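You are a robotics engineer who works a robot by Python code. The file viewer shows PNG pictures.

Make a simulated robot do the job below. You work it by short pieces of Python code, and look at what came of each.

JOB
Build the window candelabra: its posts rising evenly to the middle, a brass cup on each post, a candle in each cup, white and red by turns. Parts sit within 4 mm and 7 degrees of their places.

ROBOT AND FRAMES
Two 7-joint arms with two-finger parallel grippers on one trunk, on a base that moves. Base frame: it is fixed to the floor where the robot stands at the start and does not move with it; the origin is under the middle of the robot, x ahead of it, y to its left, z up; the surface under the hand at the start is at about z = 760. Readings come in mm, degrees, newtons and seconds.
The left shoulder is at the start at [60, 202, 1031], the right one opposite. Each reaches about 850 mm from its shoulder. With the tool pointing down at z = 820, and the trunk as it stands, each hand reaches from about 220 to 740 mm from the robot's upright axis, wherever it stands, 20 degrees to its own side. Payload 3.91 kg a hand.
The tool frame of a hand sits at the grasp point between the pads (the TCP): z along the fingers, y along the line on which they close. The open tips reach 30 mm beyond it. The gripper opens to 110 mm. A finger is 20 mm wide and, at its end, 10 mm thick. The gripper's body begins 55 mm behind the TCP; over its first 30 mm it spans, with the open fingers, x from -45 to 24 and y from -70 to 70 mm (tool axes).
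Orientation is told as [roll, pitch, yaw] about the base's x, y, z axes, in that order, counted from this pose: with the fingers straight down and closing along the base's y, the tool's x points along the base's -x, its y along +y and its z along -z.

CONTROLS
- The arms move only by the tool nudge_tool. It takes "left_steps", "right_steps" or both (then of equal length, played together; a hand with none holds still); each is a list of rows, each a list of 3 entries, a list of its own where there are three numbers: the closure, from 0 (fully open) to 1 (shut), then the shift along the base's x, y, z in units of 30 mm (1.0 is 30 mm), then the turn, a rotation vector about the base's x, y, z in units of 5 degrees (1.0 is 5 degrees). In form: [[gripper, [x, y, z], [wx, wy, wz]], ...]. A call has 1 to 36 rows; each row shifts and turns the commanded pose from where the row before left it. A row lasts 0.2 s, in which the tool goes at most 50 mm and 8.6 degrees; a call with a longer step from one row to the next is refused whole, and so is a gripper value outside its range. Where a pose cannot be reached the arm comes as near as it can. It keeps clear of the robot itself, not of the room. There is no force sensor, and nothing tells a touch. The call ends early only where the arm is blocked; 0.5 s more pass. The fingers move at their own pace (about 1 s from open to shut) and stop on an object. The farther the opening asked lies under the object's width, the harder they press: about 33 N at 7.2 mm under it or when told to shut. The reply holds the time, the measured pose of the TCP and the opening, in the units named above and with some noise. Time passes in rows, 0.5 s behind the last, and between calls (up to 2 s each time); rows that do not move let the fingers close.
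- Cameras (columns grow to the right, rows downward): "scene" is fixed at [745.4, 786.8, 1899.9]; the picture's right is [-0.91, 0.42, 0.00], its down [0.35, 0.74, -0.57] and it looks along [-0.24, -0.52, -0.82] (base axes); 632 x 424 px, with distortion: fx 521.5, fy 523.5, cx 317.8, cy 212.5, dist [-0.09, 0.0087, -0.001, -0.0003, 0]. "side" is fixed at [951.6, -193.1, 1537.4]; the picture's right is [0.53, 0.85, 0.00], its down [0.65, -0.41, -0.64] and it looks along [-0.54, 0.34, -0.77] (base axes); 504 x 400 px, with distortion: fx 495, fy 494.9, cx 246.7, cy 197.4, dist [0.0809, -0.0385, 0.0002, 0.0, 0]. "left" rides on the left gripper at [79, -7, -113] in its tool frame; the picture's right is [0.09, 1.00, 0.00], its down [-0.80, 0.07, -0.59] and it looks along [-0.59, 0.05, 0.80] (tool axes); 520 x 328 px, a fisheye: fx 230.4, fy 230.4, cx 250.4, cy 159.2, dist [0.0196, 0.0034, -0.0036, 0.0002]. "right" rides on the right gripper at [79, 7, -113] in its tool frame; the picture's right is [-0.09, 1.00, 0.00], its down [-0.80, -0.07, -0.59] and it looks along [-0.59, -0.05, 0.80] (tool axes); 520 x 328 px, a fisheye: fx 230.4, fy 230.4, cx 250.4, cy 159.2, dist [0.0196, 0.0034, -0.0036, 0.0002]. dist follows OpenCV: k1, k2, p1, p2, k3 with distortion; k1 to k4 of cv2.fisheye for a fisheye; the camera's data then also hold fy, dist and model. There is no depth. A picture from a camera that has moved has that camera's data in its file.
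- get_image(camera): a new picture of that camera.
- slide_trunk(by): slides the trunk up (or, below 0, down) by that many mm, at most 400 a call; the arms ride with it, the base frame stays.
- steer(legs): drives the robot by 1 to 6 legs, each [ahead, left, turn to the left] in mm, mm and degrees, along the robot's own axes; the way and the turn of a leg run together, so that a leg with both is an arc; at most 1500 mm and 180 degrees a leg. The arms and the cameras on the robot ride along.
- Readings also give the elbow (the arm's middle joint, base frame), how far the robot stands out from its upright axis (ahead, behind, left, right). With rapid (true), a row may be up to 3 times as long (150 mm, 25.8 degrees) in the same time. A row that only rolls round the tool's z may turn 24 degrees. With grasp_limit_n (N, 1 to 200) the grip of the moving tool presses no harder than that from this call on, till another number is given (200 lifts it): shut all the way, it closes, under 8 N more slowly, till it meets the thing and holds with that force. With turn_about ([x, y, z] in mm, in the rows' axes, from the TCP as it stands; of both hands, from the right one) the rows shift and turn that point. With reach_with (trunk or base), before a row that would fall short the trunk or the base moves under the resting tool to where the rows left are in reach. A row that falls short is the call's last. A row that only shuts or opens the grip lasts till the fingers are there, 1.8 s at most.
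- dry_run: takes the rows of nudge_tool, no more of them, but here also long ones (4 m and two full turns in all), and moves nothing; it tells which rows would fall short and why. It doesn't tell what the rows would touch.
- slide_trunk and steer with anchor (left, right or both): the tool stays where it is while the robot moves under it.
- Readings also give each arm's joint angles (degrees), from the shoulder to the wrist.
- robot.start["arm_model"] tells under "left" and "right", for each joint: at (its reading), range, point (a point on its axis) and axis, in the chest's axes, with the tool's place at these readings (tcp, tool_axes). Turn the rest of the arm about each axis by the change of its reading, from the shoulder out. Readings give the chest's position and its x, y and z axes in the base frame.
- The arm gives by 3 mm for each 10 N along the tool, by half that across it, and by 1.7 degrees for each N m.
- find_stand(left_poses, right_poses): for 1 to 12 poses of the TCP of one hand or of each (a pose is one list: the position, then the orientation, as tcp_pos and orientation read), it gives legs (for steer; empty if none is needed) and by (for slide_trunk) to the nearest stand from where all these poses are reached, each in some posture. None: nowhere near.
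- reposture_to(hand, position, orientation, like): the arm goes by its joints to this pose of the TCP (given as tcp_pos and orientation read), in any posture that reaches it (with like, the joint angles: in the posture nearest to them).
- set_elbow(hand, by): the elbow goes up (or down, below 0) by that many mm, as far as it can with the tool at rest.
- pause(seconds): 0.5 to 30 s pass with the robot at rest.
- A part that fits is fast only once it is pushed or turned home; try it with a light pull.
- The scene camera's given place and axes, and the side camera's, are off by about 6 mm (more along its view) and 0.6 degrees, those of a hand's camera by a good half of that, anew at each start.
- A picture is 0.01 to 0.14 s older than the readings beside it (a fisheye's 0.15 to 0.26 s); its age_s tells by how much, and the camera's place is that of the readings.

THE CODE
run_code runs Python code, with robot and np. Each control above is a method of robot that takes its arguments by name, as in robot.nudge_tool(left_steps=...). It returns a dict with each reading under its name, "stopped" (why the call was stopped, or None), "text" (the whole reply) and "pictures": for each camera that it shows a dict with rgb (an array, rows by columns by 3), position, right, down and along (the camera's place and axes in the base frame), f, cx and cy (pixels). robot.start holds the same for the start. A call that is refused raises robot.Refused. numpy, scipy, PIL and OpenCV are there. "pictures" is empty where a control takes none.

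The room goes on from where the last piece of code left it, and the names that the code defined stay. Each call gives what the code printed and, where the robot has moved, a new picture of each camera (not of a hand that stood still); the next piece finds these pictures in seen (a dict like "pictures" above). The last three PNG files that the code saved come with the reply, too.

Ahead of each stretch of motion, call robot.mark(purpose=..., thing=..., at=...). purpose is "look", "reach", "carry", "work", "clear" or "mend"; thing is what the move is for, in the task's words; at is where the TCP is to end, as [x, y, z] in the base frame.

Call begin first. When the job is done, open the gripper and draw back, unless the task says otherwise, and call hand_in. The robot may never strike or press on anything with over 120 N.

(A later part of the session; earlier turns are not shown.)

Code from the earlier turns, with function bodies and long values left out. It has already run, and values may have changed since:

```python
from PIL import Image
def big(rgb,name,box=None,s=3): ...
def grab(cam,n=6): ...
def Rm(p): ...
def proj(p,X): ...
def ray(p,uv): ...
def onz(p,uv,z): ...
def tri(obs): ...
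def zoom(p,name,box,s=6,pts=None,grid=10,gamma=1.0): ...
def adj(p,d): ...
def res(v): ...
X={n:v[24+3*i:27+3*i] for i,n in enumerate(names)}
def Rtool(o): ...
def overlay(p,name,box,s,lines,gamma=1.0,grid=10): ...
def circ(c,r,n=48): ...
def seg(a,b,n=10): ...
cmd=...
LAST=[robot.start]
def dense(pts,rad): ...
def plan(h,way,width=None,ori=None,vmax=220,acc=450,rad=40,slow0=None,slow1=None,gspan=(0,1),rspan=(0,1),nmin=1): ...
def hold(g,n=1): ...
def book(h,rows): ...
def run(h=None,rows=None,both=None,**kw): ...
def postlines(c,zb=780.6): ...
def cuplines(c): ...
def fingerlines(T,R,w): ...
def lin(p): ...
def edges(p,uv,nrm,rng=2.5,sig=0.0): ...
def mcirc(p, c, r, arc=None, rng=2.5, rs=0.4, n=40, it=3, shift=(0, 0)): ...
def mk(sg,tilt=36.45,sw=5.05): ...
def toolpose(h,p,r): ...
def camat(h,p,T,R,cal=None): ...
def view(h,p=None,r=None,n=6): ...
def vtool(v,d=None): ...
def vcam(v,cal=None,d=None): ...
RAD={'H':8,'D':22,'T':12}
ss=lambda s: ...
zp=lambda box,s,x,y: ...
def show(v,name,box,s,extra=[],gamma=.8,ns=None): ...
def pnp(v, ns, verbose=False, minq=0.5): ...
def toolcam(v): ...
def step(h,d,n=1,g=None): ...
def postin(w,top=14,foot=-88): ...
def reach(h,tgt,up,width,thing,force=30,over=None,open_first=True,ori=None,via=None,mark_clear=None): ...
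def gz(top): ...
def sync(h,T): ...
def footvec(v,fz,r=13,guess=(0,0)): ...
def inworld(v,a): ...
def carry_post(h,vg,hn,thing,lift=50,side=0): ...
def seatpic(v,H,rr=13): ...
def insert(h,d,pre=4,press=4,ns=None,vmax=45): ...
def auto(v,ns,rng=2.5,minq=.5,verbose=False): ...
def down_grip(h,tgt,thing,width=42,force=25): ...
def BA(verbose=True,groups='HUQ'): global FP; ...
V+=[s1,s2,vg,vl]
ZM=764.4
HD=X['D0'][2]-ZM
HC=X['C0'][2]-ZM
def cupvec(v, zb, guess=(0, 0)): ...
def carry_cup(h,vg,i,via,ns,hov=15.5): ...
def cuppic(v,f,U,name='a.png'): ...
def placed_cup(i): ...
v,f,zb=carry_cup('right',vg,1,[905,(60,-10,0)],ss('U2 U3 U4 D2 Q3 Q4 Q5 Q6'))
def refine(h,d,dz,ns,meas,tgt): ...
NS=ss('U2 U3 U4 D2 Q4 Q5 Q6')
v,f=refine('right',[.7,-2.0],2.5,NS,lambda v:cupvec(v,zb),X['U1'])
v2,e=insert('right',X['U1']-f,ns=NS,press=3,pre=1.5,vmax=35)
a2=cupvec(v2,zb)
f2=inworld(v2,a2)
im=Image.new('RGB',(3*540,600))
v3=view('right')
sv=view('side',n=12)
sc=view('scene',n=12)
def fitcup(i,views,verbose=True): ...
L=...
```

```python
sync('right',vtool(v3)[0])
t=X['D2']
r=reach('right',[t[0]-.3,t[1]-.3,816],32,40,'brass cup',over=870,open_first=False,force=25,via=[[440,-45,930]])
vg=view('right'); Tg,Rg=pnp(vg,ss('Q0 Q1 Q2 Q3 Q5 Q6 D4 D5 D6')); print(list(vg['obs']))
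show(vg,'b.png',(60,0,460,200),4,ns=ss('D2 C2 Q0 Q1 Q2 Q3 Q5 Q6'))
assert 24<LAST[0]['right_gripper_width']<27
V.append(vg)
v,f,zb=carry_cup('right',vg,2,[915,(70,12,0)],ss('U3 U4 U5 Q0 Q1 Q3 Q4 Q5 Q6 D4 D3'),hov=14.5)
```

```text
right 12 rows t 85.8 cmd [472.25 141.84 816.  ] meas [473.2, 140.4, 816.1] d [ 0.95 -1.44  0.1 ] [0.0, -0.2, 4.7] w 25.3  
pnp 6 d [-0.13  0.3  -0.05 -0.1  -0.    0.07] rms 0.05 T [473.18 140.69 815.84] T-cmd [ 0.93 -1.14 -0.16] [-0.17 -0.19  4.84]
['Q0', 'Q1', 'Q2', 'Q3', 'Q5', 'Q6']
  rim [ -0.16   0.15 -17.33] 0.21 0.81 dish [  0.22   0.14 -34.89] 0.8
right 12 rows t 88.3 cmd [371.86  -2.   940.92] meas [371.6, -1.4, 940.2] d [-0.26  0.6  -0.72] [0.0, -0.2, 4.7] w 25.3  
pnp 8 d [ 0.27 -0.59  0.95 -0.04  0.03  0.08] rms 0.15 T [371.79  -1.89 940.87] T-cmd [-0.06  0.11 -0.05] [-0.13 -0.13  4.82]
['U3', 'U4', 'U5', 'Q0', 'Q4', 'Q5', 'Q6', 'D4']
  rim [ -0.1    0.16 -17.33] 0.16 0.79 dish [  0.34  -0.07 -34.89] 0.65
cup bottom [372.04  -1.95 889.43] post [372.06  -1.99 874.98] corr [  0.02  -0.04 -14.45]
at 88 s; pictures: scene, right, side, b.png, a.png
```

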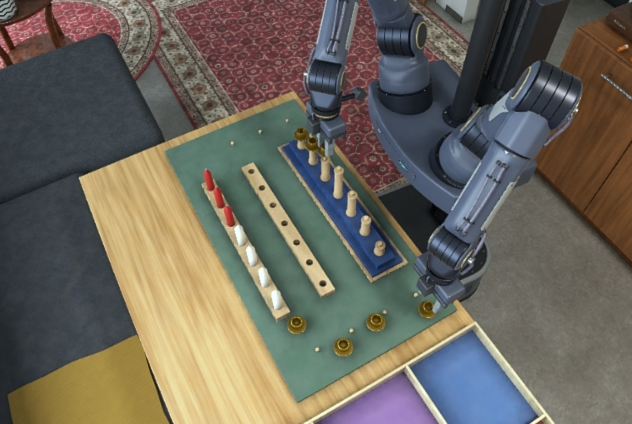

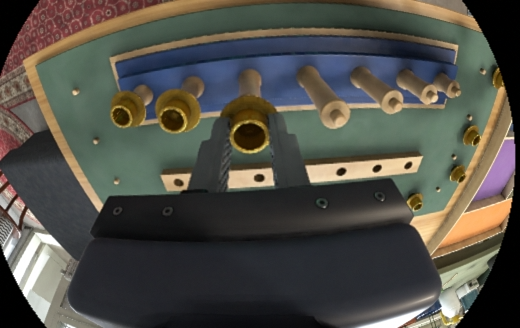

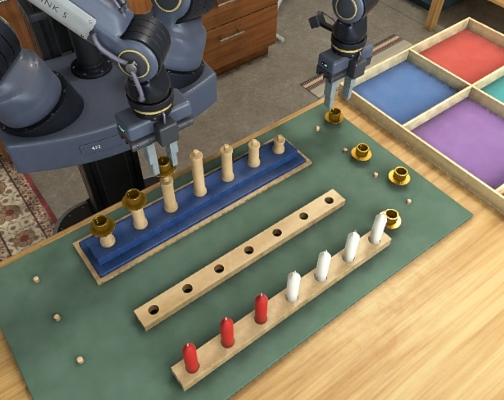

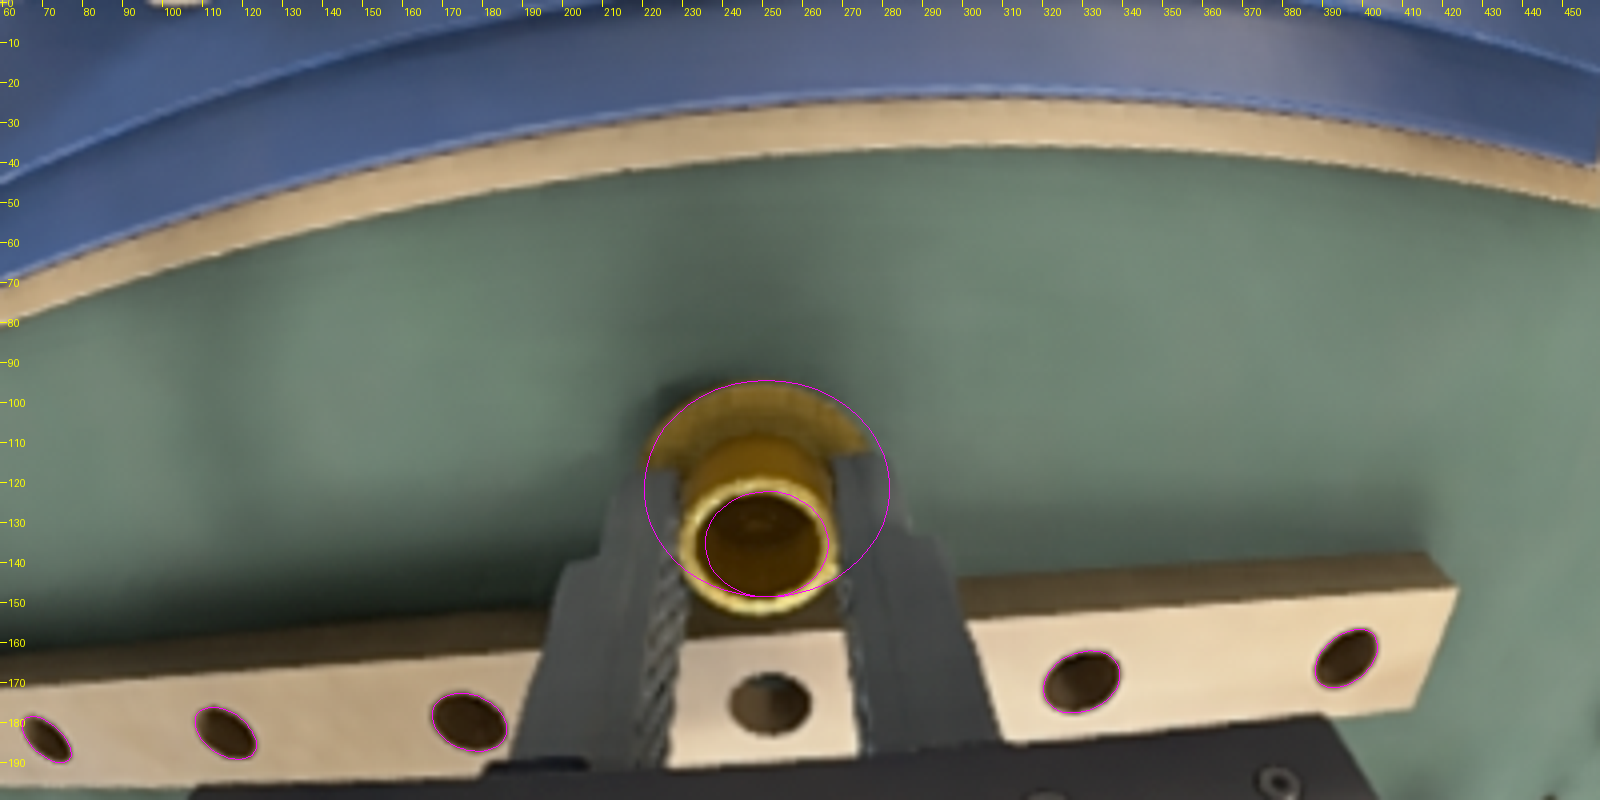

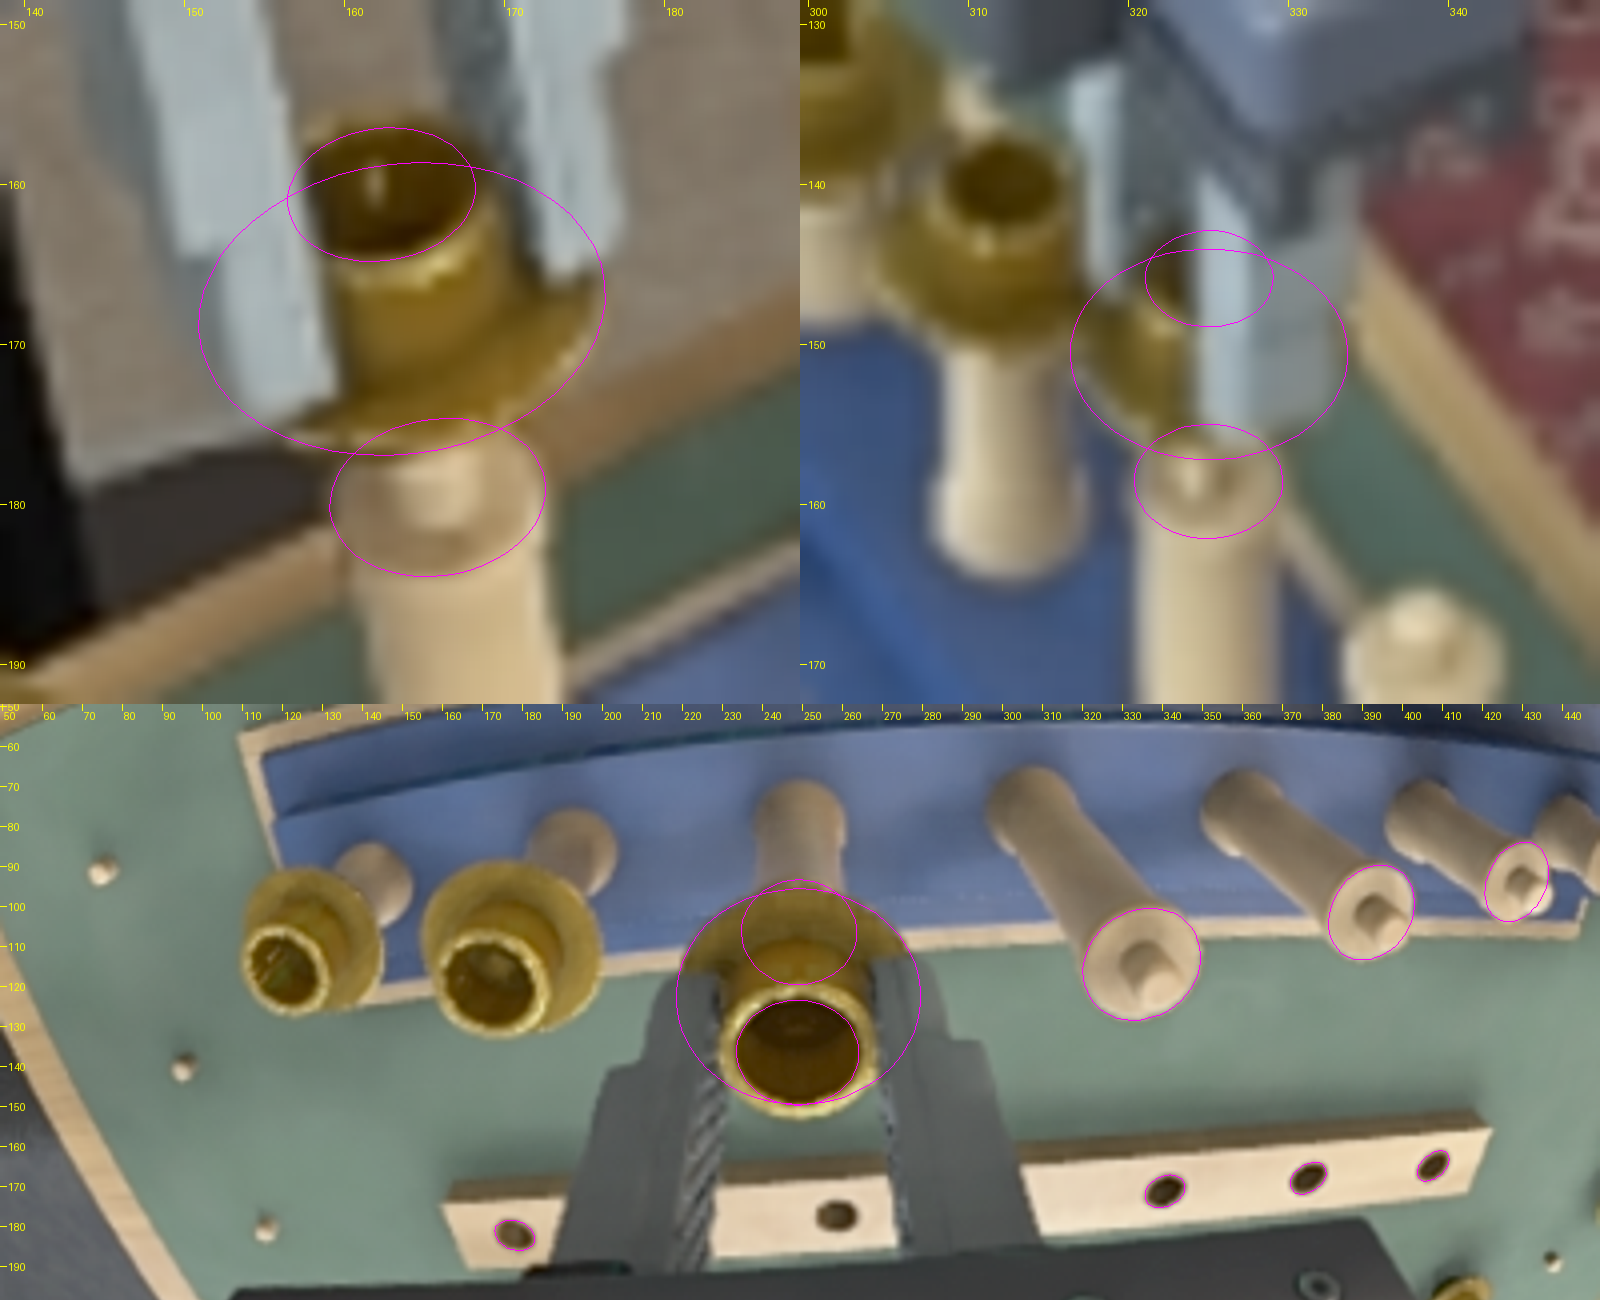

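```python
V.append(v); HC2=32.6; HD2=15.2
def placed_cup(i):
    X['E%d'%i]=X['U%d'%i]+[0,0,HD2]; X['S%d'%i]=X['U%d'%i]+[0,0,HC2]
def seat_cup(h,i,f,zb,NS,bias=(0,0)):
    U=X['U%d'%i]
    v2,e=insert(h,U-f+[bias[0],bias[1],-1.3],ns=NS,press=2.5,pre=2.5,vmax=35)
    a2=cupvec(v2,zb)
    assert e[2]<2, 'not down'
    robot.mark(purpose='clear',thing='brass cup',at=(cmd[h]['p']+[0,0,30]).round(1).tolist())
    run(h,hold(1-40/110))
    v3=view(h); T,R=pnp(v3,NS,minq=.45); sync(h,T)
    sv=view('side',n=10); placed_cup(i); o=fitcup(i,[v3,sv])
    L=[circ(U+[0,0,HD2],22),circ(U+[0,0,HC2],10)]
    u=proj(vcam(sv),U)[0].astype(int); im=Image.new('RGB',(1600,800))
    im.paste(overlay(vcam(sv),None,(u[0]-25,u[1]-30,u[0]+25,u[1]+20),16,L,gamma=.7),(0,0))
    im.paste(overlay(vcam(v3),None,(212,80,292,160),10,L,gamma=.7),(800,0)); im.save('c.png')
    return v3
v3=seat_cup('right',2,f,zb,ss('U3 U4 U5 Q0 Q4 Q5 Q6 D4'),bias=(.3,0))
```

```text
right 5 rows t 89.4 cmd [372.12  -1.93 924.62] meas [371.4, -1.2, 925.0] d [-0.72  0.73  0.38] [-0.1, -0.3, 4.7] w 25.3  
pnp 8 d [-0.7   0.05  0.17 -0.06  0.1   0.05] rms 0.19 T [371.39  -1.12 923.97] T-cmd [-0.73  0.81 -0.65] [-0.19 -0.18  4.8 ]
TCP - expected seat [-0.73  0.81 -1.15]
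  rim [ -0.1    0.15 -17.33] 0.21 0.81 dish [  0.41  -0.2  -34.89] 0.62
right 1 rows t 90.2 cmd [372.12  -1.93 924.62] meas [371.3, -1.1, 925.0] d [-0.82  0.83  0.38] [-0.4, -0.3, 4.7] w 40.1  
pnp 7 d [-1.52 -0.26  0.17 -0.01  0.    0.07] rms 0.15 T [370.43  -1.47 923.97] T-cmd [-1.69  0.47 -0.66] [-0.32 -0.32  4.81]
S2 [372.02  -1.73 906.3 ] vs post [-0.04  0.26 31.32] 2 [array([0.3, 0.1]), array([-0.1,  0. ])]
at 90 s; pictures: scene, right, side, c.png
```

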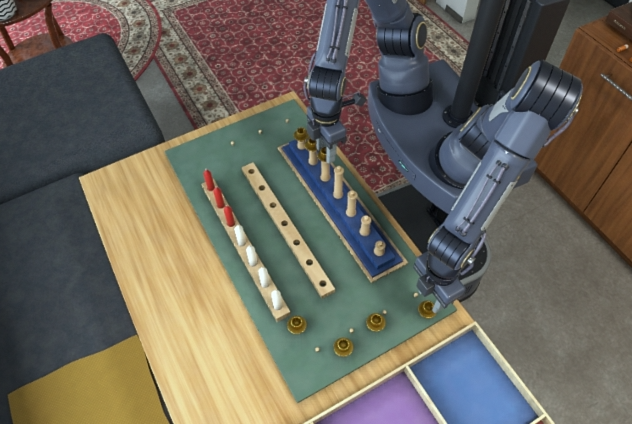

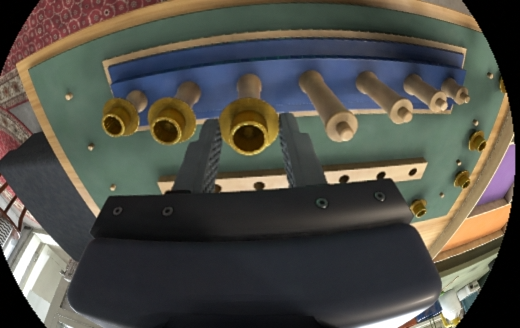

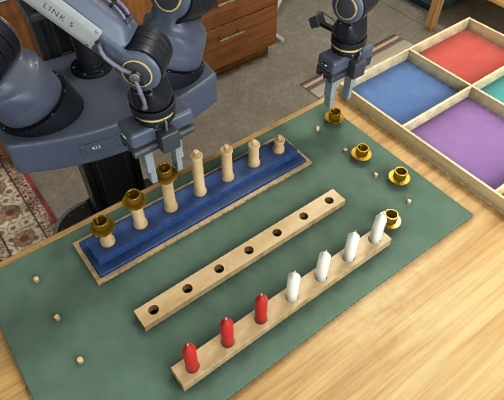

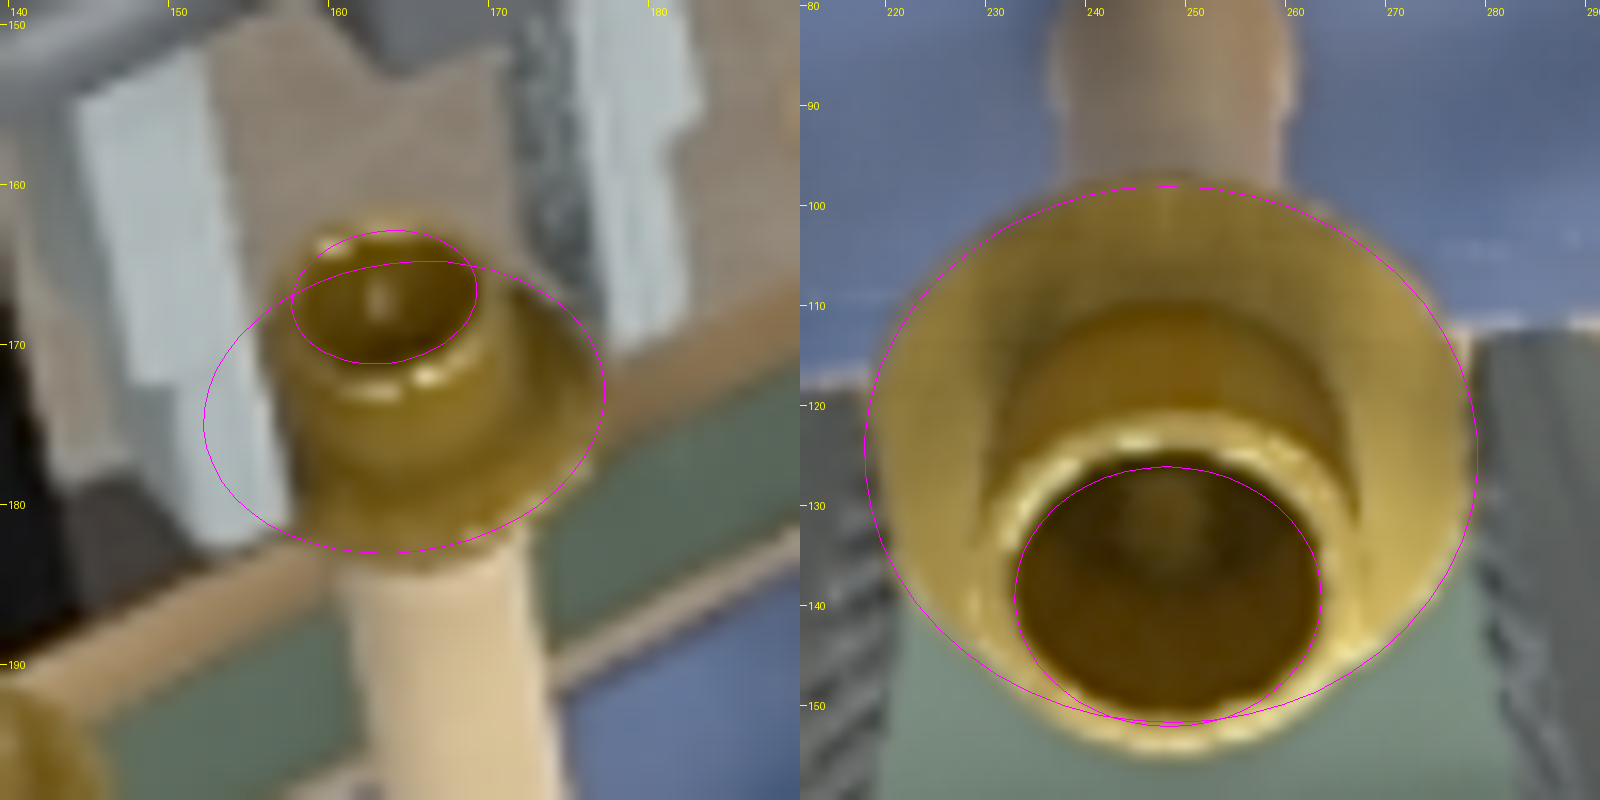

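```python
HC2=32.0;HD2=14.6
for i in range(3): placed_cup(i)
vl=view('left'); T,R=pnp(vl,ss('D3 U6 Q3 Q4 Q5')); sync('left',T)
c=cmd['right']['p']; d3=X['D3']; w=X['W0']
rr=plan('right',[c+[0,0,34],[w[0]-60,w[1]+20,945],[w[0],w[1],935],[w[0],w[1],912]],width=40,rad=[25,50,15])
rl=plan('left',[[d3[0],d3[1],845],[d3[0],d3[1],816.5]],width=40,vmax=100,rad=6)
rl=rl+hold(rl[-1][0],1)+hold(1.0,max(5,len(rr)-len(rl)+1))
print(robot.dry_run(right_steps=rr)['text'])
robot.mark(purpose='reach',thing='brass cup',at=[round(d3[0],1),round(d3[1],1),816])
r=run(both={'right':rr,'left':rl},grasp_limit_n=25)
vg=view('left'); Tg,Rg=pnp(vg,ss('U6 U5 Q2 Q3 Q4 Q5 Q6'),verbose=True)
vr=view('right'); pnp(vr,ss('Q0 Q1 Q2 Q3 Q4'),verbose=True)
show(vg,'a.png',(0,0,400,200),4,ns=ss('D3 C3 D4 U5 U6 Q4 Q5 Q3'))
zoom(vr['p'],'b.png',(180,20,500,200),5,gamma=.8)
```

```text
pnp 5 d [-0.34  0.36 -0.55  0.03  0.01  0.02] rms 0.05 T [319.19 437.21 860.05] T-cmd [ 1.68 -1.86  2.05] [-0.18 -0.08  4.68]
every row is in reach
right 13 rows t 92.9 cmd [ 662.36 -110.17  912.  ] meas [660.4, -110.9, 911.7] d [-1.96 -0.73 -0.3 ] [-0.3, -0.2, 4.7] w 40.1  
left 13 rows t 92.9 cmd [317.54 438.99 816.5 ] meas [316.0, 439.9, 813.7] d [-1.54  0.91 -2.8 ] [0.2, 0.0, 5.0] w 24.4  
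U6 [ 23.55 163.52] [0.05 0.1  0.07] 0.68
Q3 [ 14.   214.01] [ 0.06  0.02 -0.12] 0.91
Q4 [ 37.2  221.67] [-0.13 -0.08 -0.1 ] 0.95
Q5 [ 66.53 230.16] [-0.05 -0.03 -0.13] 0.96
Q6 [104.35 237.67] [ 1.12 -1.28  0.  ] 0.0
pnp 4 d [-0.04  1.07 -0.11  0.   -0.01  0.05] rms 0.07 T [317.18 440.7  814.58] T-cmd [-0.36  1.71 -1.92] [0.12 0.   5.03]
Traceback (most recent call last):
  File "code42", line 13, in <module>
    vr=view('right'); pnp(vr,ss('Q0 Q1 Q2 Q3 Q4'),verbose=True)
                      ~~~^^^^^^^^^^^^^^^^^^^^^^^^^^^^^^^^^^^^^^
  File "code15", line 9, in pnp
    s=least_squares(f,v['d'],loss='soft_l1'); v['d']=s.x
  File "code15", line 8, in <lambda>
    f=lambda d:np.r_[((proj(vcam(v,None,d),P)-uv)/sd[:,None]).ravel(),d/[.9,.9,.9,.08,.08,.08]]
                       ~~~~^^^^^^^^^^^^^^^^^^
  File "code2", line 15, in proj
    X=np.atleast_2d(np.array(X,float)); c=(X-p['position'])@Rm(p).T
                                           ~^~~~~~~~~~~~~~
ValueError: operands could not be broadcast together with shapes (1,0) (3,)
at 93 s; pictures: scene, right, left, side
```

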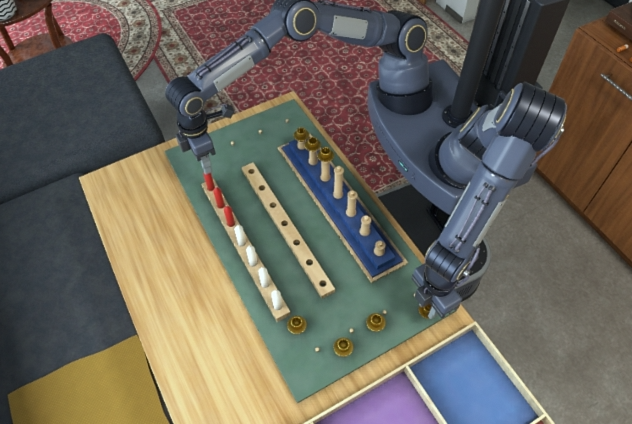

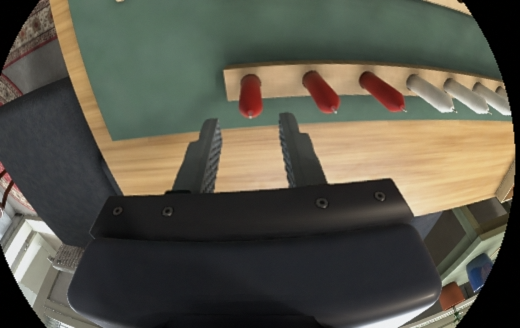

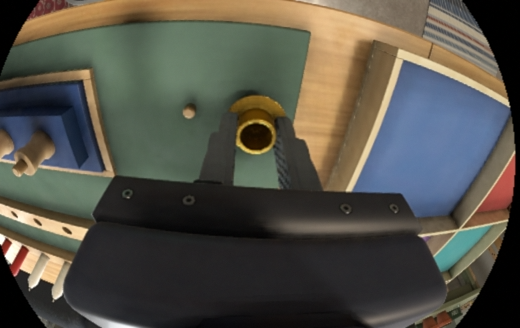

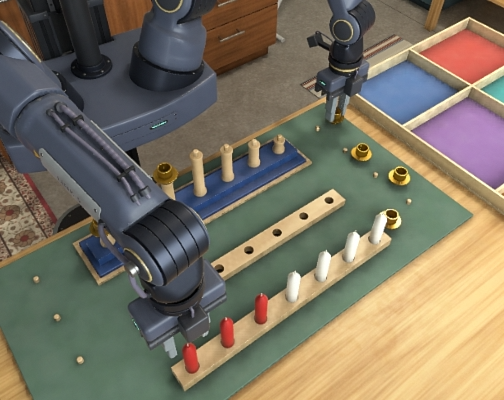

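```python
show(vg,'b.png',(0,20,400,240),4,ns=ss('D3 C3 U5 U6 Q4 Q5 Q3'))
V.append(vg)
NS=ss('U5 U4 U3 Q0 Q1 Q2 Q3 Q4 D4 D5')
v,f,zb=carry_cup('left',vg,6,[900],NS,hov=14.5)
```

```text
rim [ -0.04   0.06 -16.07] 0.17 0.79 dish [  0.27   0.5  -33.62] 0.76
left 11 rows t 95.2 cmd [350.13 260.72 891.57] meas [352.7, 259.1, 891.7] d [ 2.57 -1.62  0.13] [0.2, 0.0, 5.0] w 24.4  
pnp 7 d [-0.24  0.45 -0.16 -0.07  0.05  0.09] rms 0.21 T [352.66 259.63 892.26] T-cmd [ 2.53 -1.09  0.69] [0.08 0.04 5.09]
['U5', 'U4', 'U3', 'Q0', 'Q1', 'Q2', 'D4']
  rim [  0.02   0.09 -16.07] 0.18 0.75 dish [  0.53   0.08 -33.62] 0.61
cup bottom [352.88 259.8  842.08] post [350.2  261.11 826.89] corr [ -2.68   1.31 -15.19]
at 95 s; pictures: scene, left, side, b.png, a.png
```

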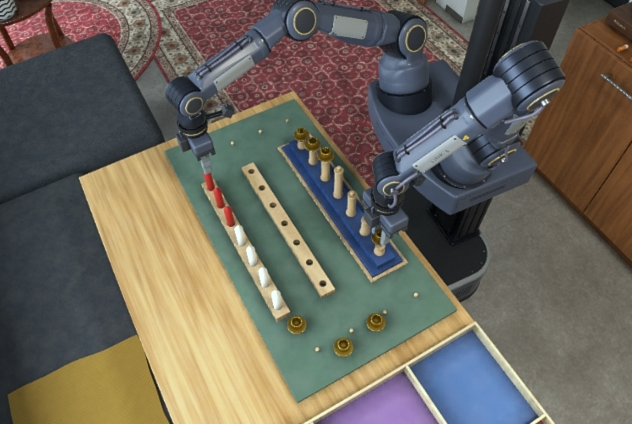

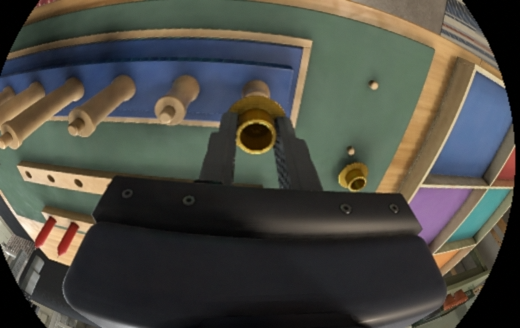

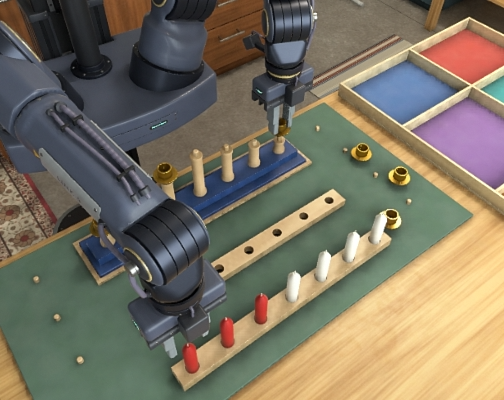

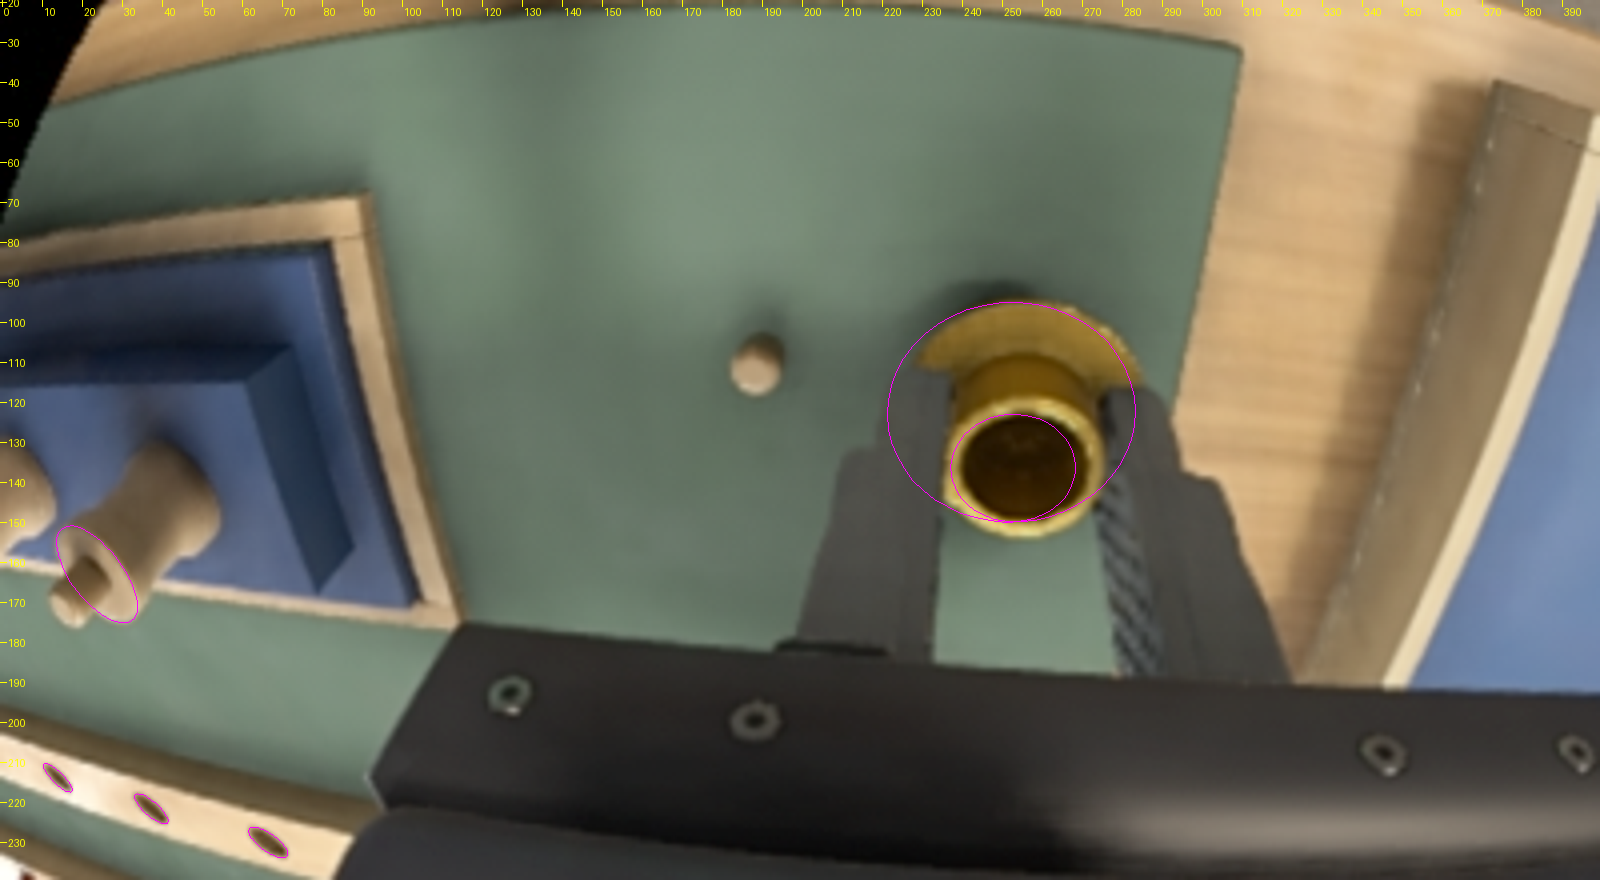

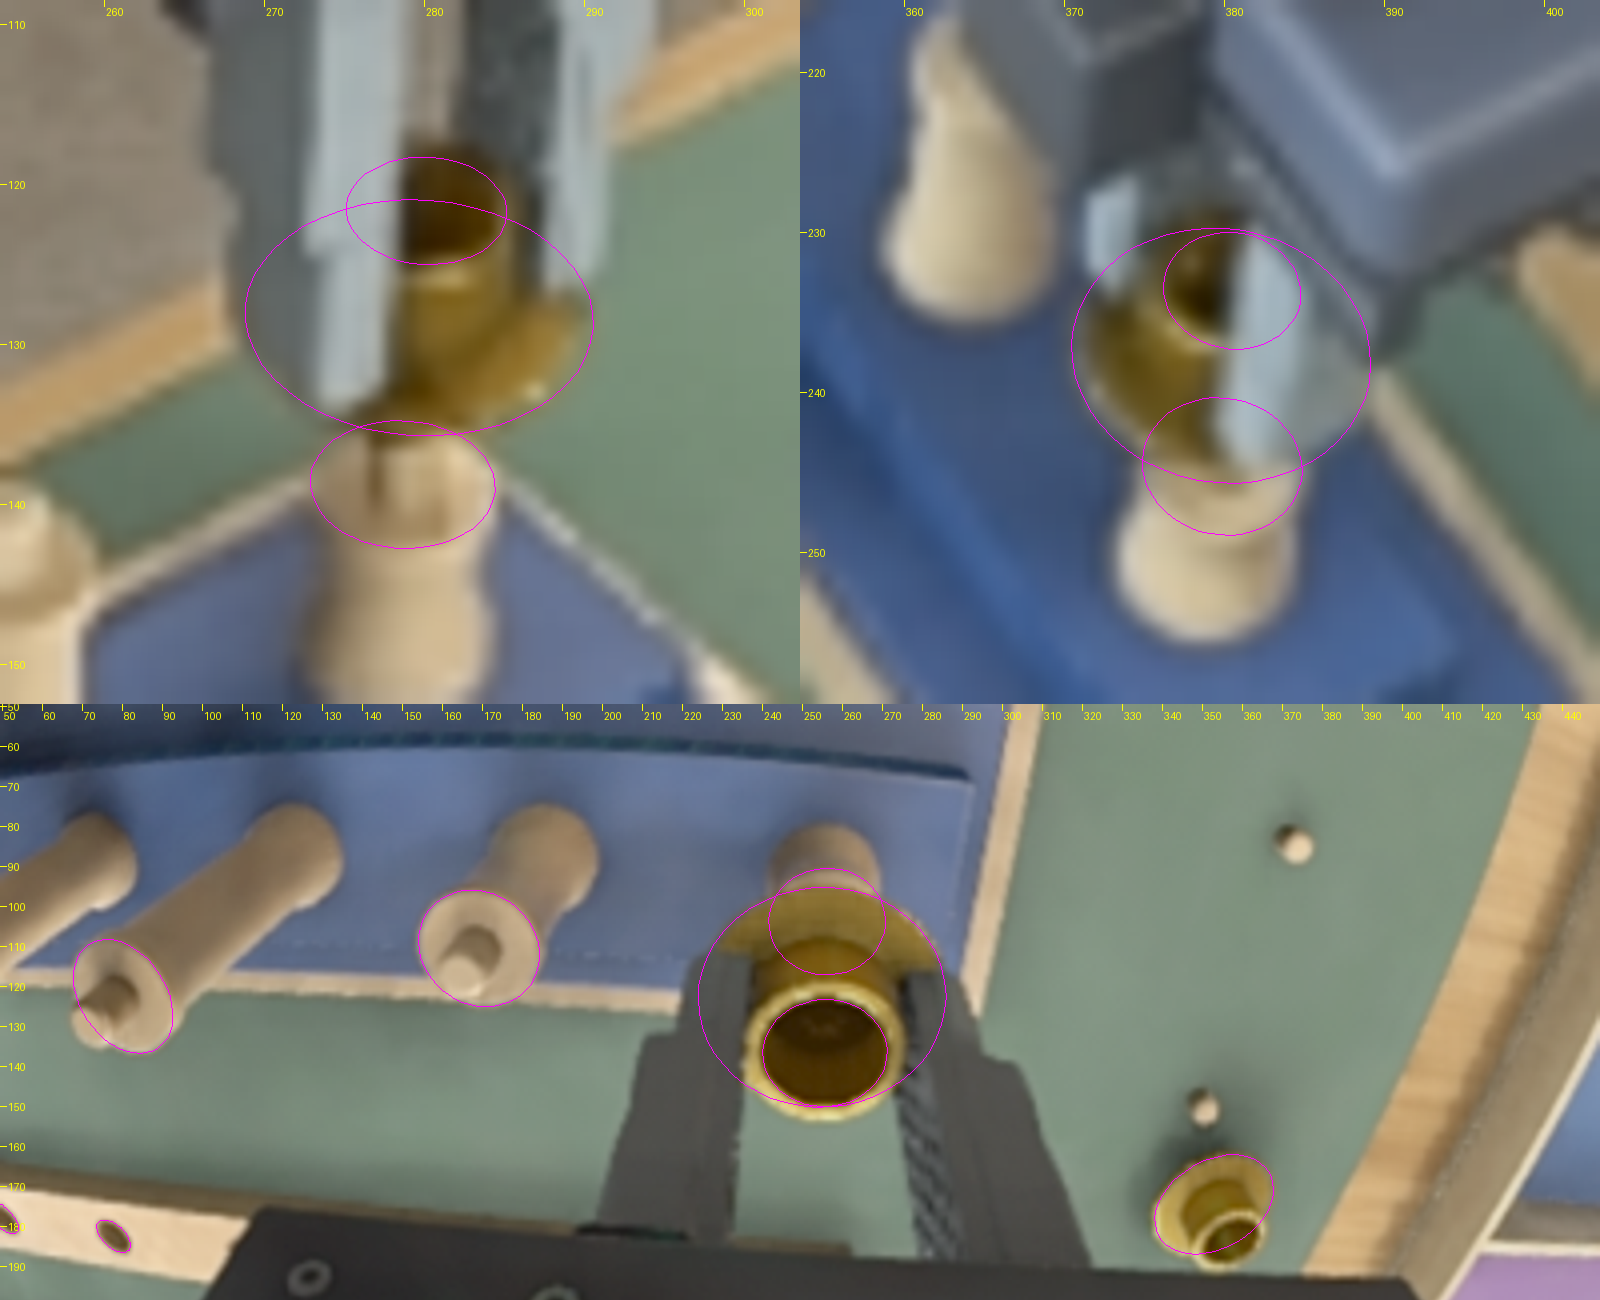

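```python
V.append(v)
v,f=refine('left',[-2.1,1.0],2.5,NS,lambda v:cupvec(v,zb),X['U6'])
d=(X['U6']-f)[:2]; assert np.hypot(*d)<1.5
v3=seat_cup('left',6,f,zb,NS,bias=-.4*d)
```

```text
left 3 rows t 95.9 cmd [350.56 260.63 889.76] meas [348.6, 260.7, 891.6] d [-1.96  0.07  1.84] [0.2, 0.0, 5.0] w 24.4  
pnp 7 d [ 1.74  0.3  -0.76 -0.1   0.    0.04] rms 0.13 T [350.38 260.86 890.28] T-cmd [-0.17  0.23  0.52] [0.08 0.05 5.05]
  rim [  0.02   0.09 -16.07] 0.19 0.75 dish [  0.74   0.01 -33.62] 0.63
corr now [ -0.5   0.1 -13.2]
left 5 rows t 97.2 cmd [350.08 260.92 875.27] meas [348.2, 261.1, 876.1] d [-1.88  0.18  0.83] [0.1, -0.1, 5.0] w 24.4  
pnp 6 d [ 0.85  0.73 -2.1   0.01  0.02  0.05] rms 0.1 T [349.44 261.63 874.07] T-cmd [-0.64  0.7  -1.2 ] [ 0.08 -0.08  5.03]
TCP - expected seat [-0.64  0.7  -1.7 ]
  rim [  0.03   0.11 -16.07] 0.18 0.77 dish [  0.38   0.37 -33.62] 0.65
left 1 rows t 98.0 cmd [350.08 260.92 875.27] meas [348.7, 260.8, 876.4] d [-1.38 -0.12  1.13] [0.0, -0.2, 5.0] w 40.2  
pnp 6 d [ 0.24  0.93 -1.14 -0.06 -0.01  0.06] rms 0.12 T [349.37 261.49 875.34] T-cmd [-0.71  0.57  0.06] [-0.07 -0.19  5.03]
S6 [349.82 262.11 858.11] vs post [-0.38  1.   31.21] 2 [array([0.5, 0.4]), array([-0.2,  0.1])]
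at 98 s; pictures: scene, left, side, c.png
```

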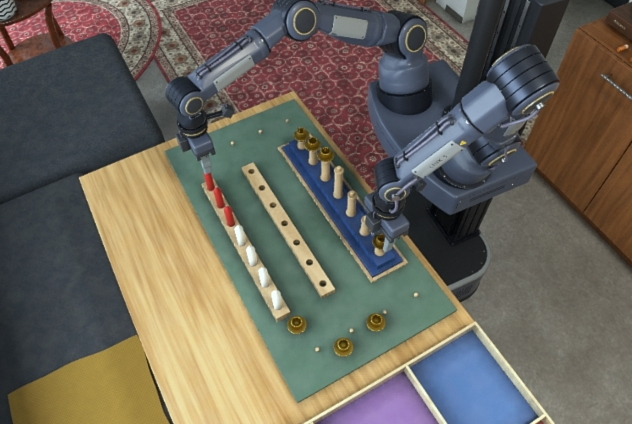

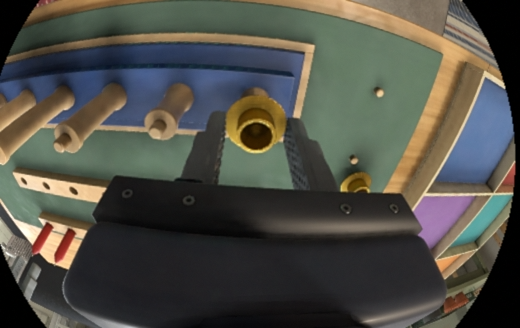

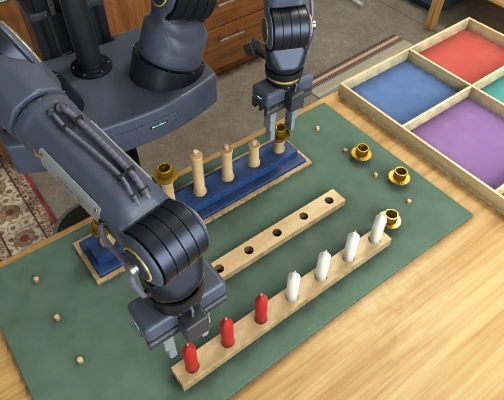

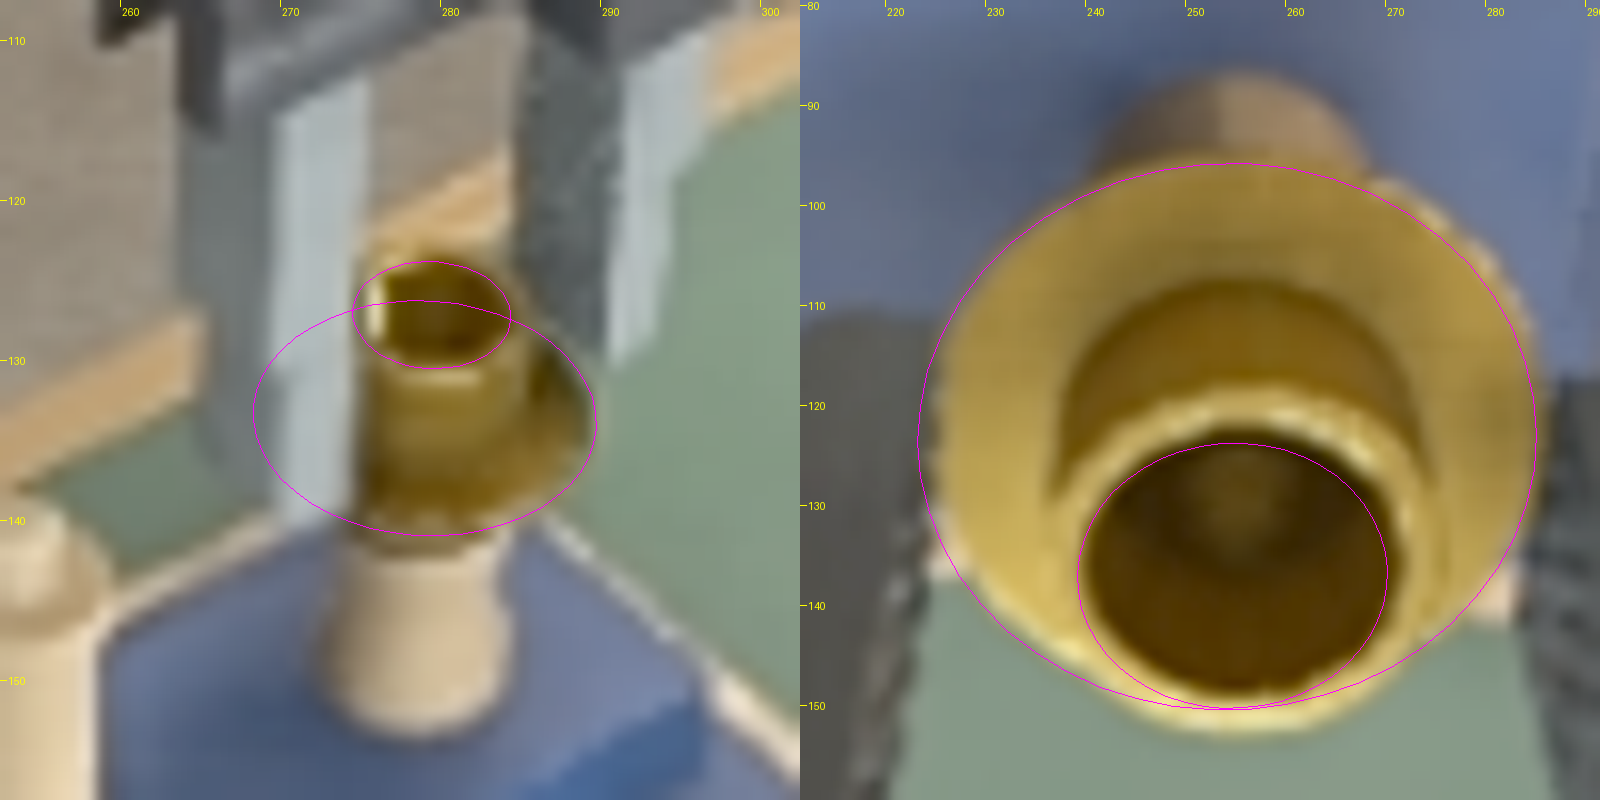

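```python
def sync(h,T,a=1.0):
    c=cmd[h]['p']; T=np.array(T,float); cmd[h]['p']=c+(T-c)*np.array([a,a,1.0])
def carry_cup(h,vg,i,via,ns,hov=14):
    Tg,Rg=vtool(vg); sync(h,Tg,.35); zb=ZM-Tg[2]; a=cupvec(vg,zb); U=X['U%d'%i]
    off=inworld(vg,a)-Tg; t=U+[0,0,hov]-off
    robot.mark(purpose='carry',thing='brass cup',at=(U-off).round(1).tolist())
    zt=t[2]+25; c=cmd[h]['p']
    way=[[c[0],c[1],via[0]]]+[[t[0]+dx,t[1]+dy,zt+dz] for dx,dy,dz in via[1:]]+[[t[0],t[1],zt],t]
    run(h,plan(h,way,rad=[35]+[45]*(len(via)-1)+[14],slow1=(14,55))+hold(1,2))
    v=view(h); T,R=pnp(v,ns,minq=.45); sync(h,T); print(list(v['obs']))
    a2=cupvec(v,zb,a[:2]); f=inworld(v,a2); print('cup bottom',f,'post',U,'corr',U-f)
    cuppic(v,f,U)
    return v,f,zb
def trypnp(v,ns,**k):
    try: return pnp(v,ns,**k)
    except ValueError: print('no landmarks'); return vtool(v)
t=X['D4']
r=reach('left',[t[0]-.3,t[1]-.6,816.5],30,40,'brass cup',over=868,open_first=False,force=25)
vg=view('left'); Tg,Rg=trypnp(vg,ss('Q0 Q1 Q2 Q3 Q4 Q5 Q6 D6')); print(list(vg['obs']))
show(vg,'b.png',(0,0,400,200),4,ns=ss('D4 C4 Q0 Q1 Q2 Q3 Q4 Q5 Q6'))
assert 24<LAST[0]['left_gripper_width']<27
V.append(vg)
NS=ss('U4 U3 Q0 Q1 Q2 Q3 Q6 D5 D6')
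v,f,zb=carry_cup('left',vg,5,[905,(62,14,0)],NS)
```

```text
left 10 rows t 101.5 cmd [440.67 414.87 816.5 ] meas [439.9, 414.2, 815.6] d [-0.77 -0.67 -0.9 ] [0.3, -0.2, 5.0] w 24.5  
pnp 3 d [ 0.14  1.17  0.45 -0.08 -0.01  0.04] rms 0.13 T [440.05 415.13 816.1 ] T-cmd [-0.62  0.25 -0.4 ] [ 0.21 -0.2   5.09]
['Q4', 'Q5', 'Q6']
  rim [  1.32   0.22 -17.59] 0.2 0.82 dish [  1.38   0.43 -35.14] 0.74
left 14 rows t 104.4 cmd [354.43 194.71 916.46] meas [354.0, 193.9, 916.1] d [-0.43 -0.81 -0.36] [0.1, -0.1, 5.0] w 24.7  
pnp 4 d [-0.54  0.7   0.42 -0.01  0.03  0.01] rms 0.19 T [354.02 194.27 916.16] T-cmd [-0.41 -0.44 -0.3 ] [ 0.06 -0.1   5.04]
['U4', 'U3', 'Q0', 'Q1']
  rim [  1.34   0.27 -17.59] 0.27 0.83 dish [  1.41   0.38 -35.14] 0.57
cup bottom [355.44 194.78 864.47] post [355.91 195.35 850.77] corr [  0.47   0.58 -13.7 ]
at 104 s; pictures: scene, left, side, b.png, a.png
```

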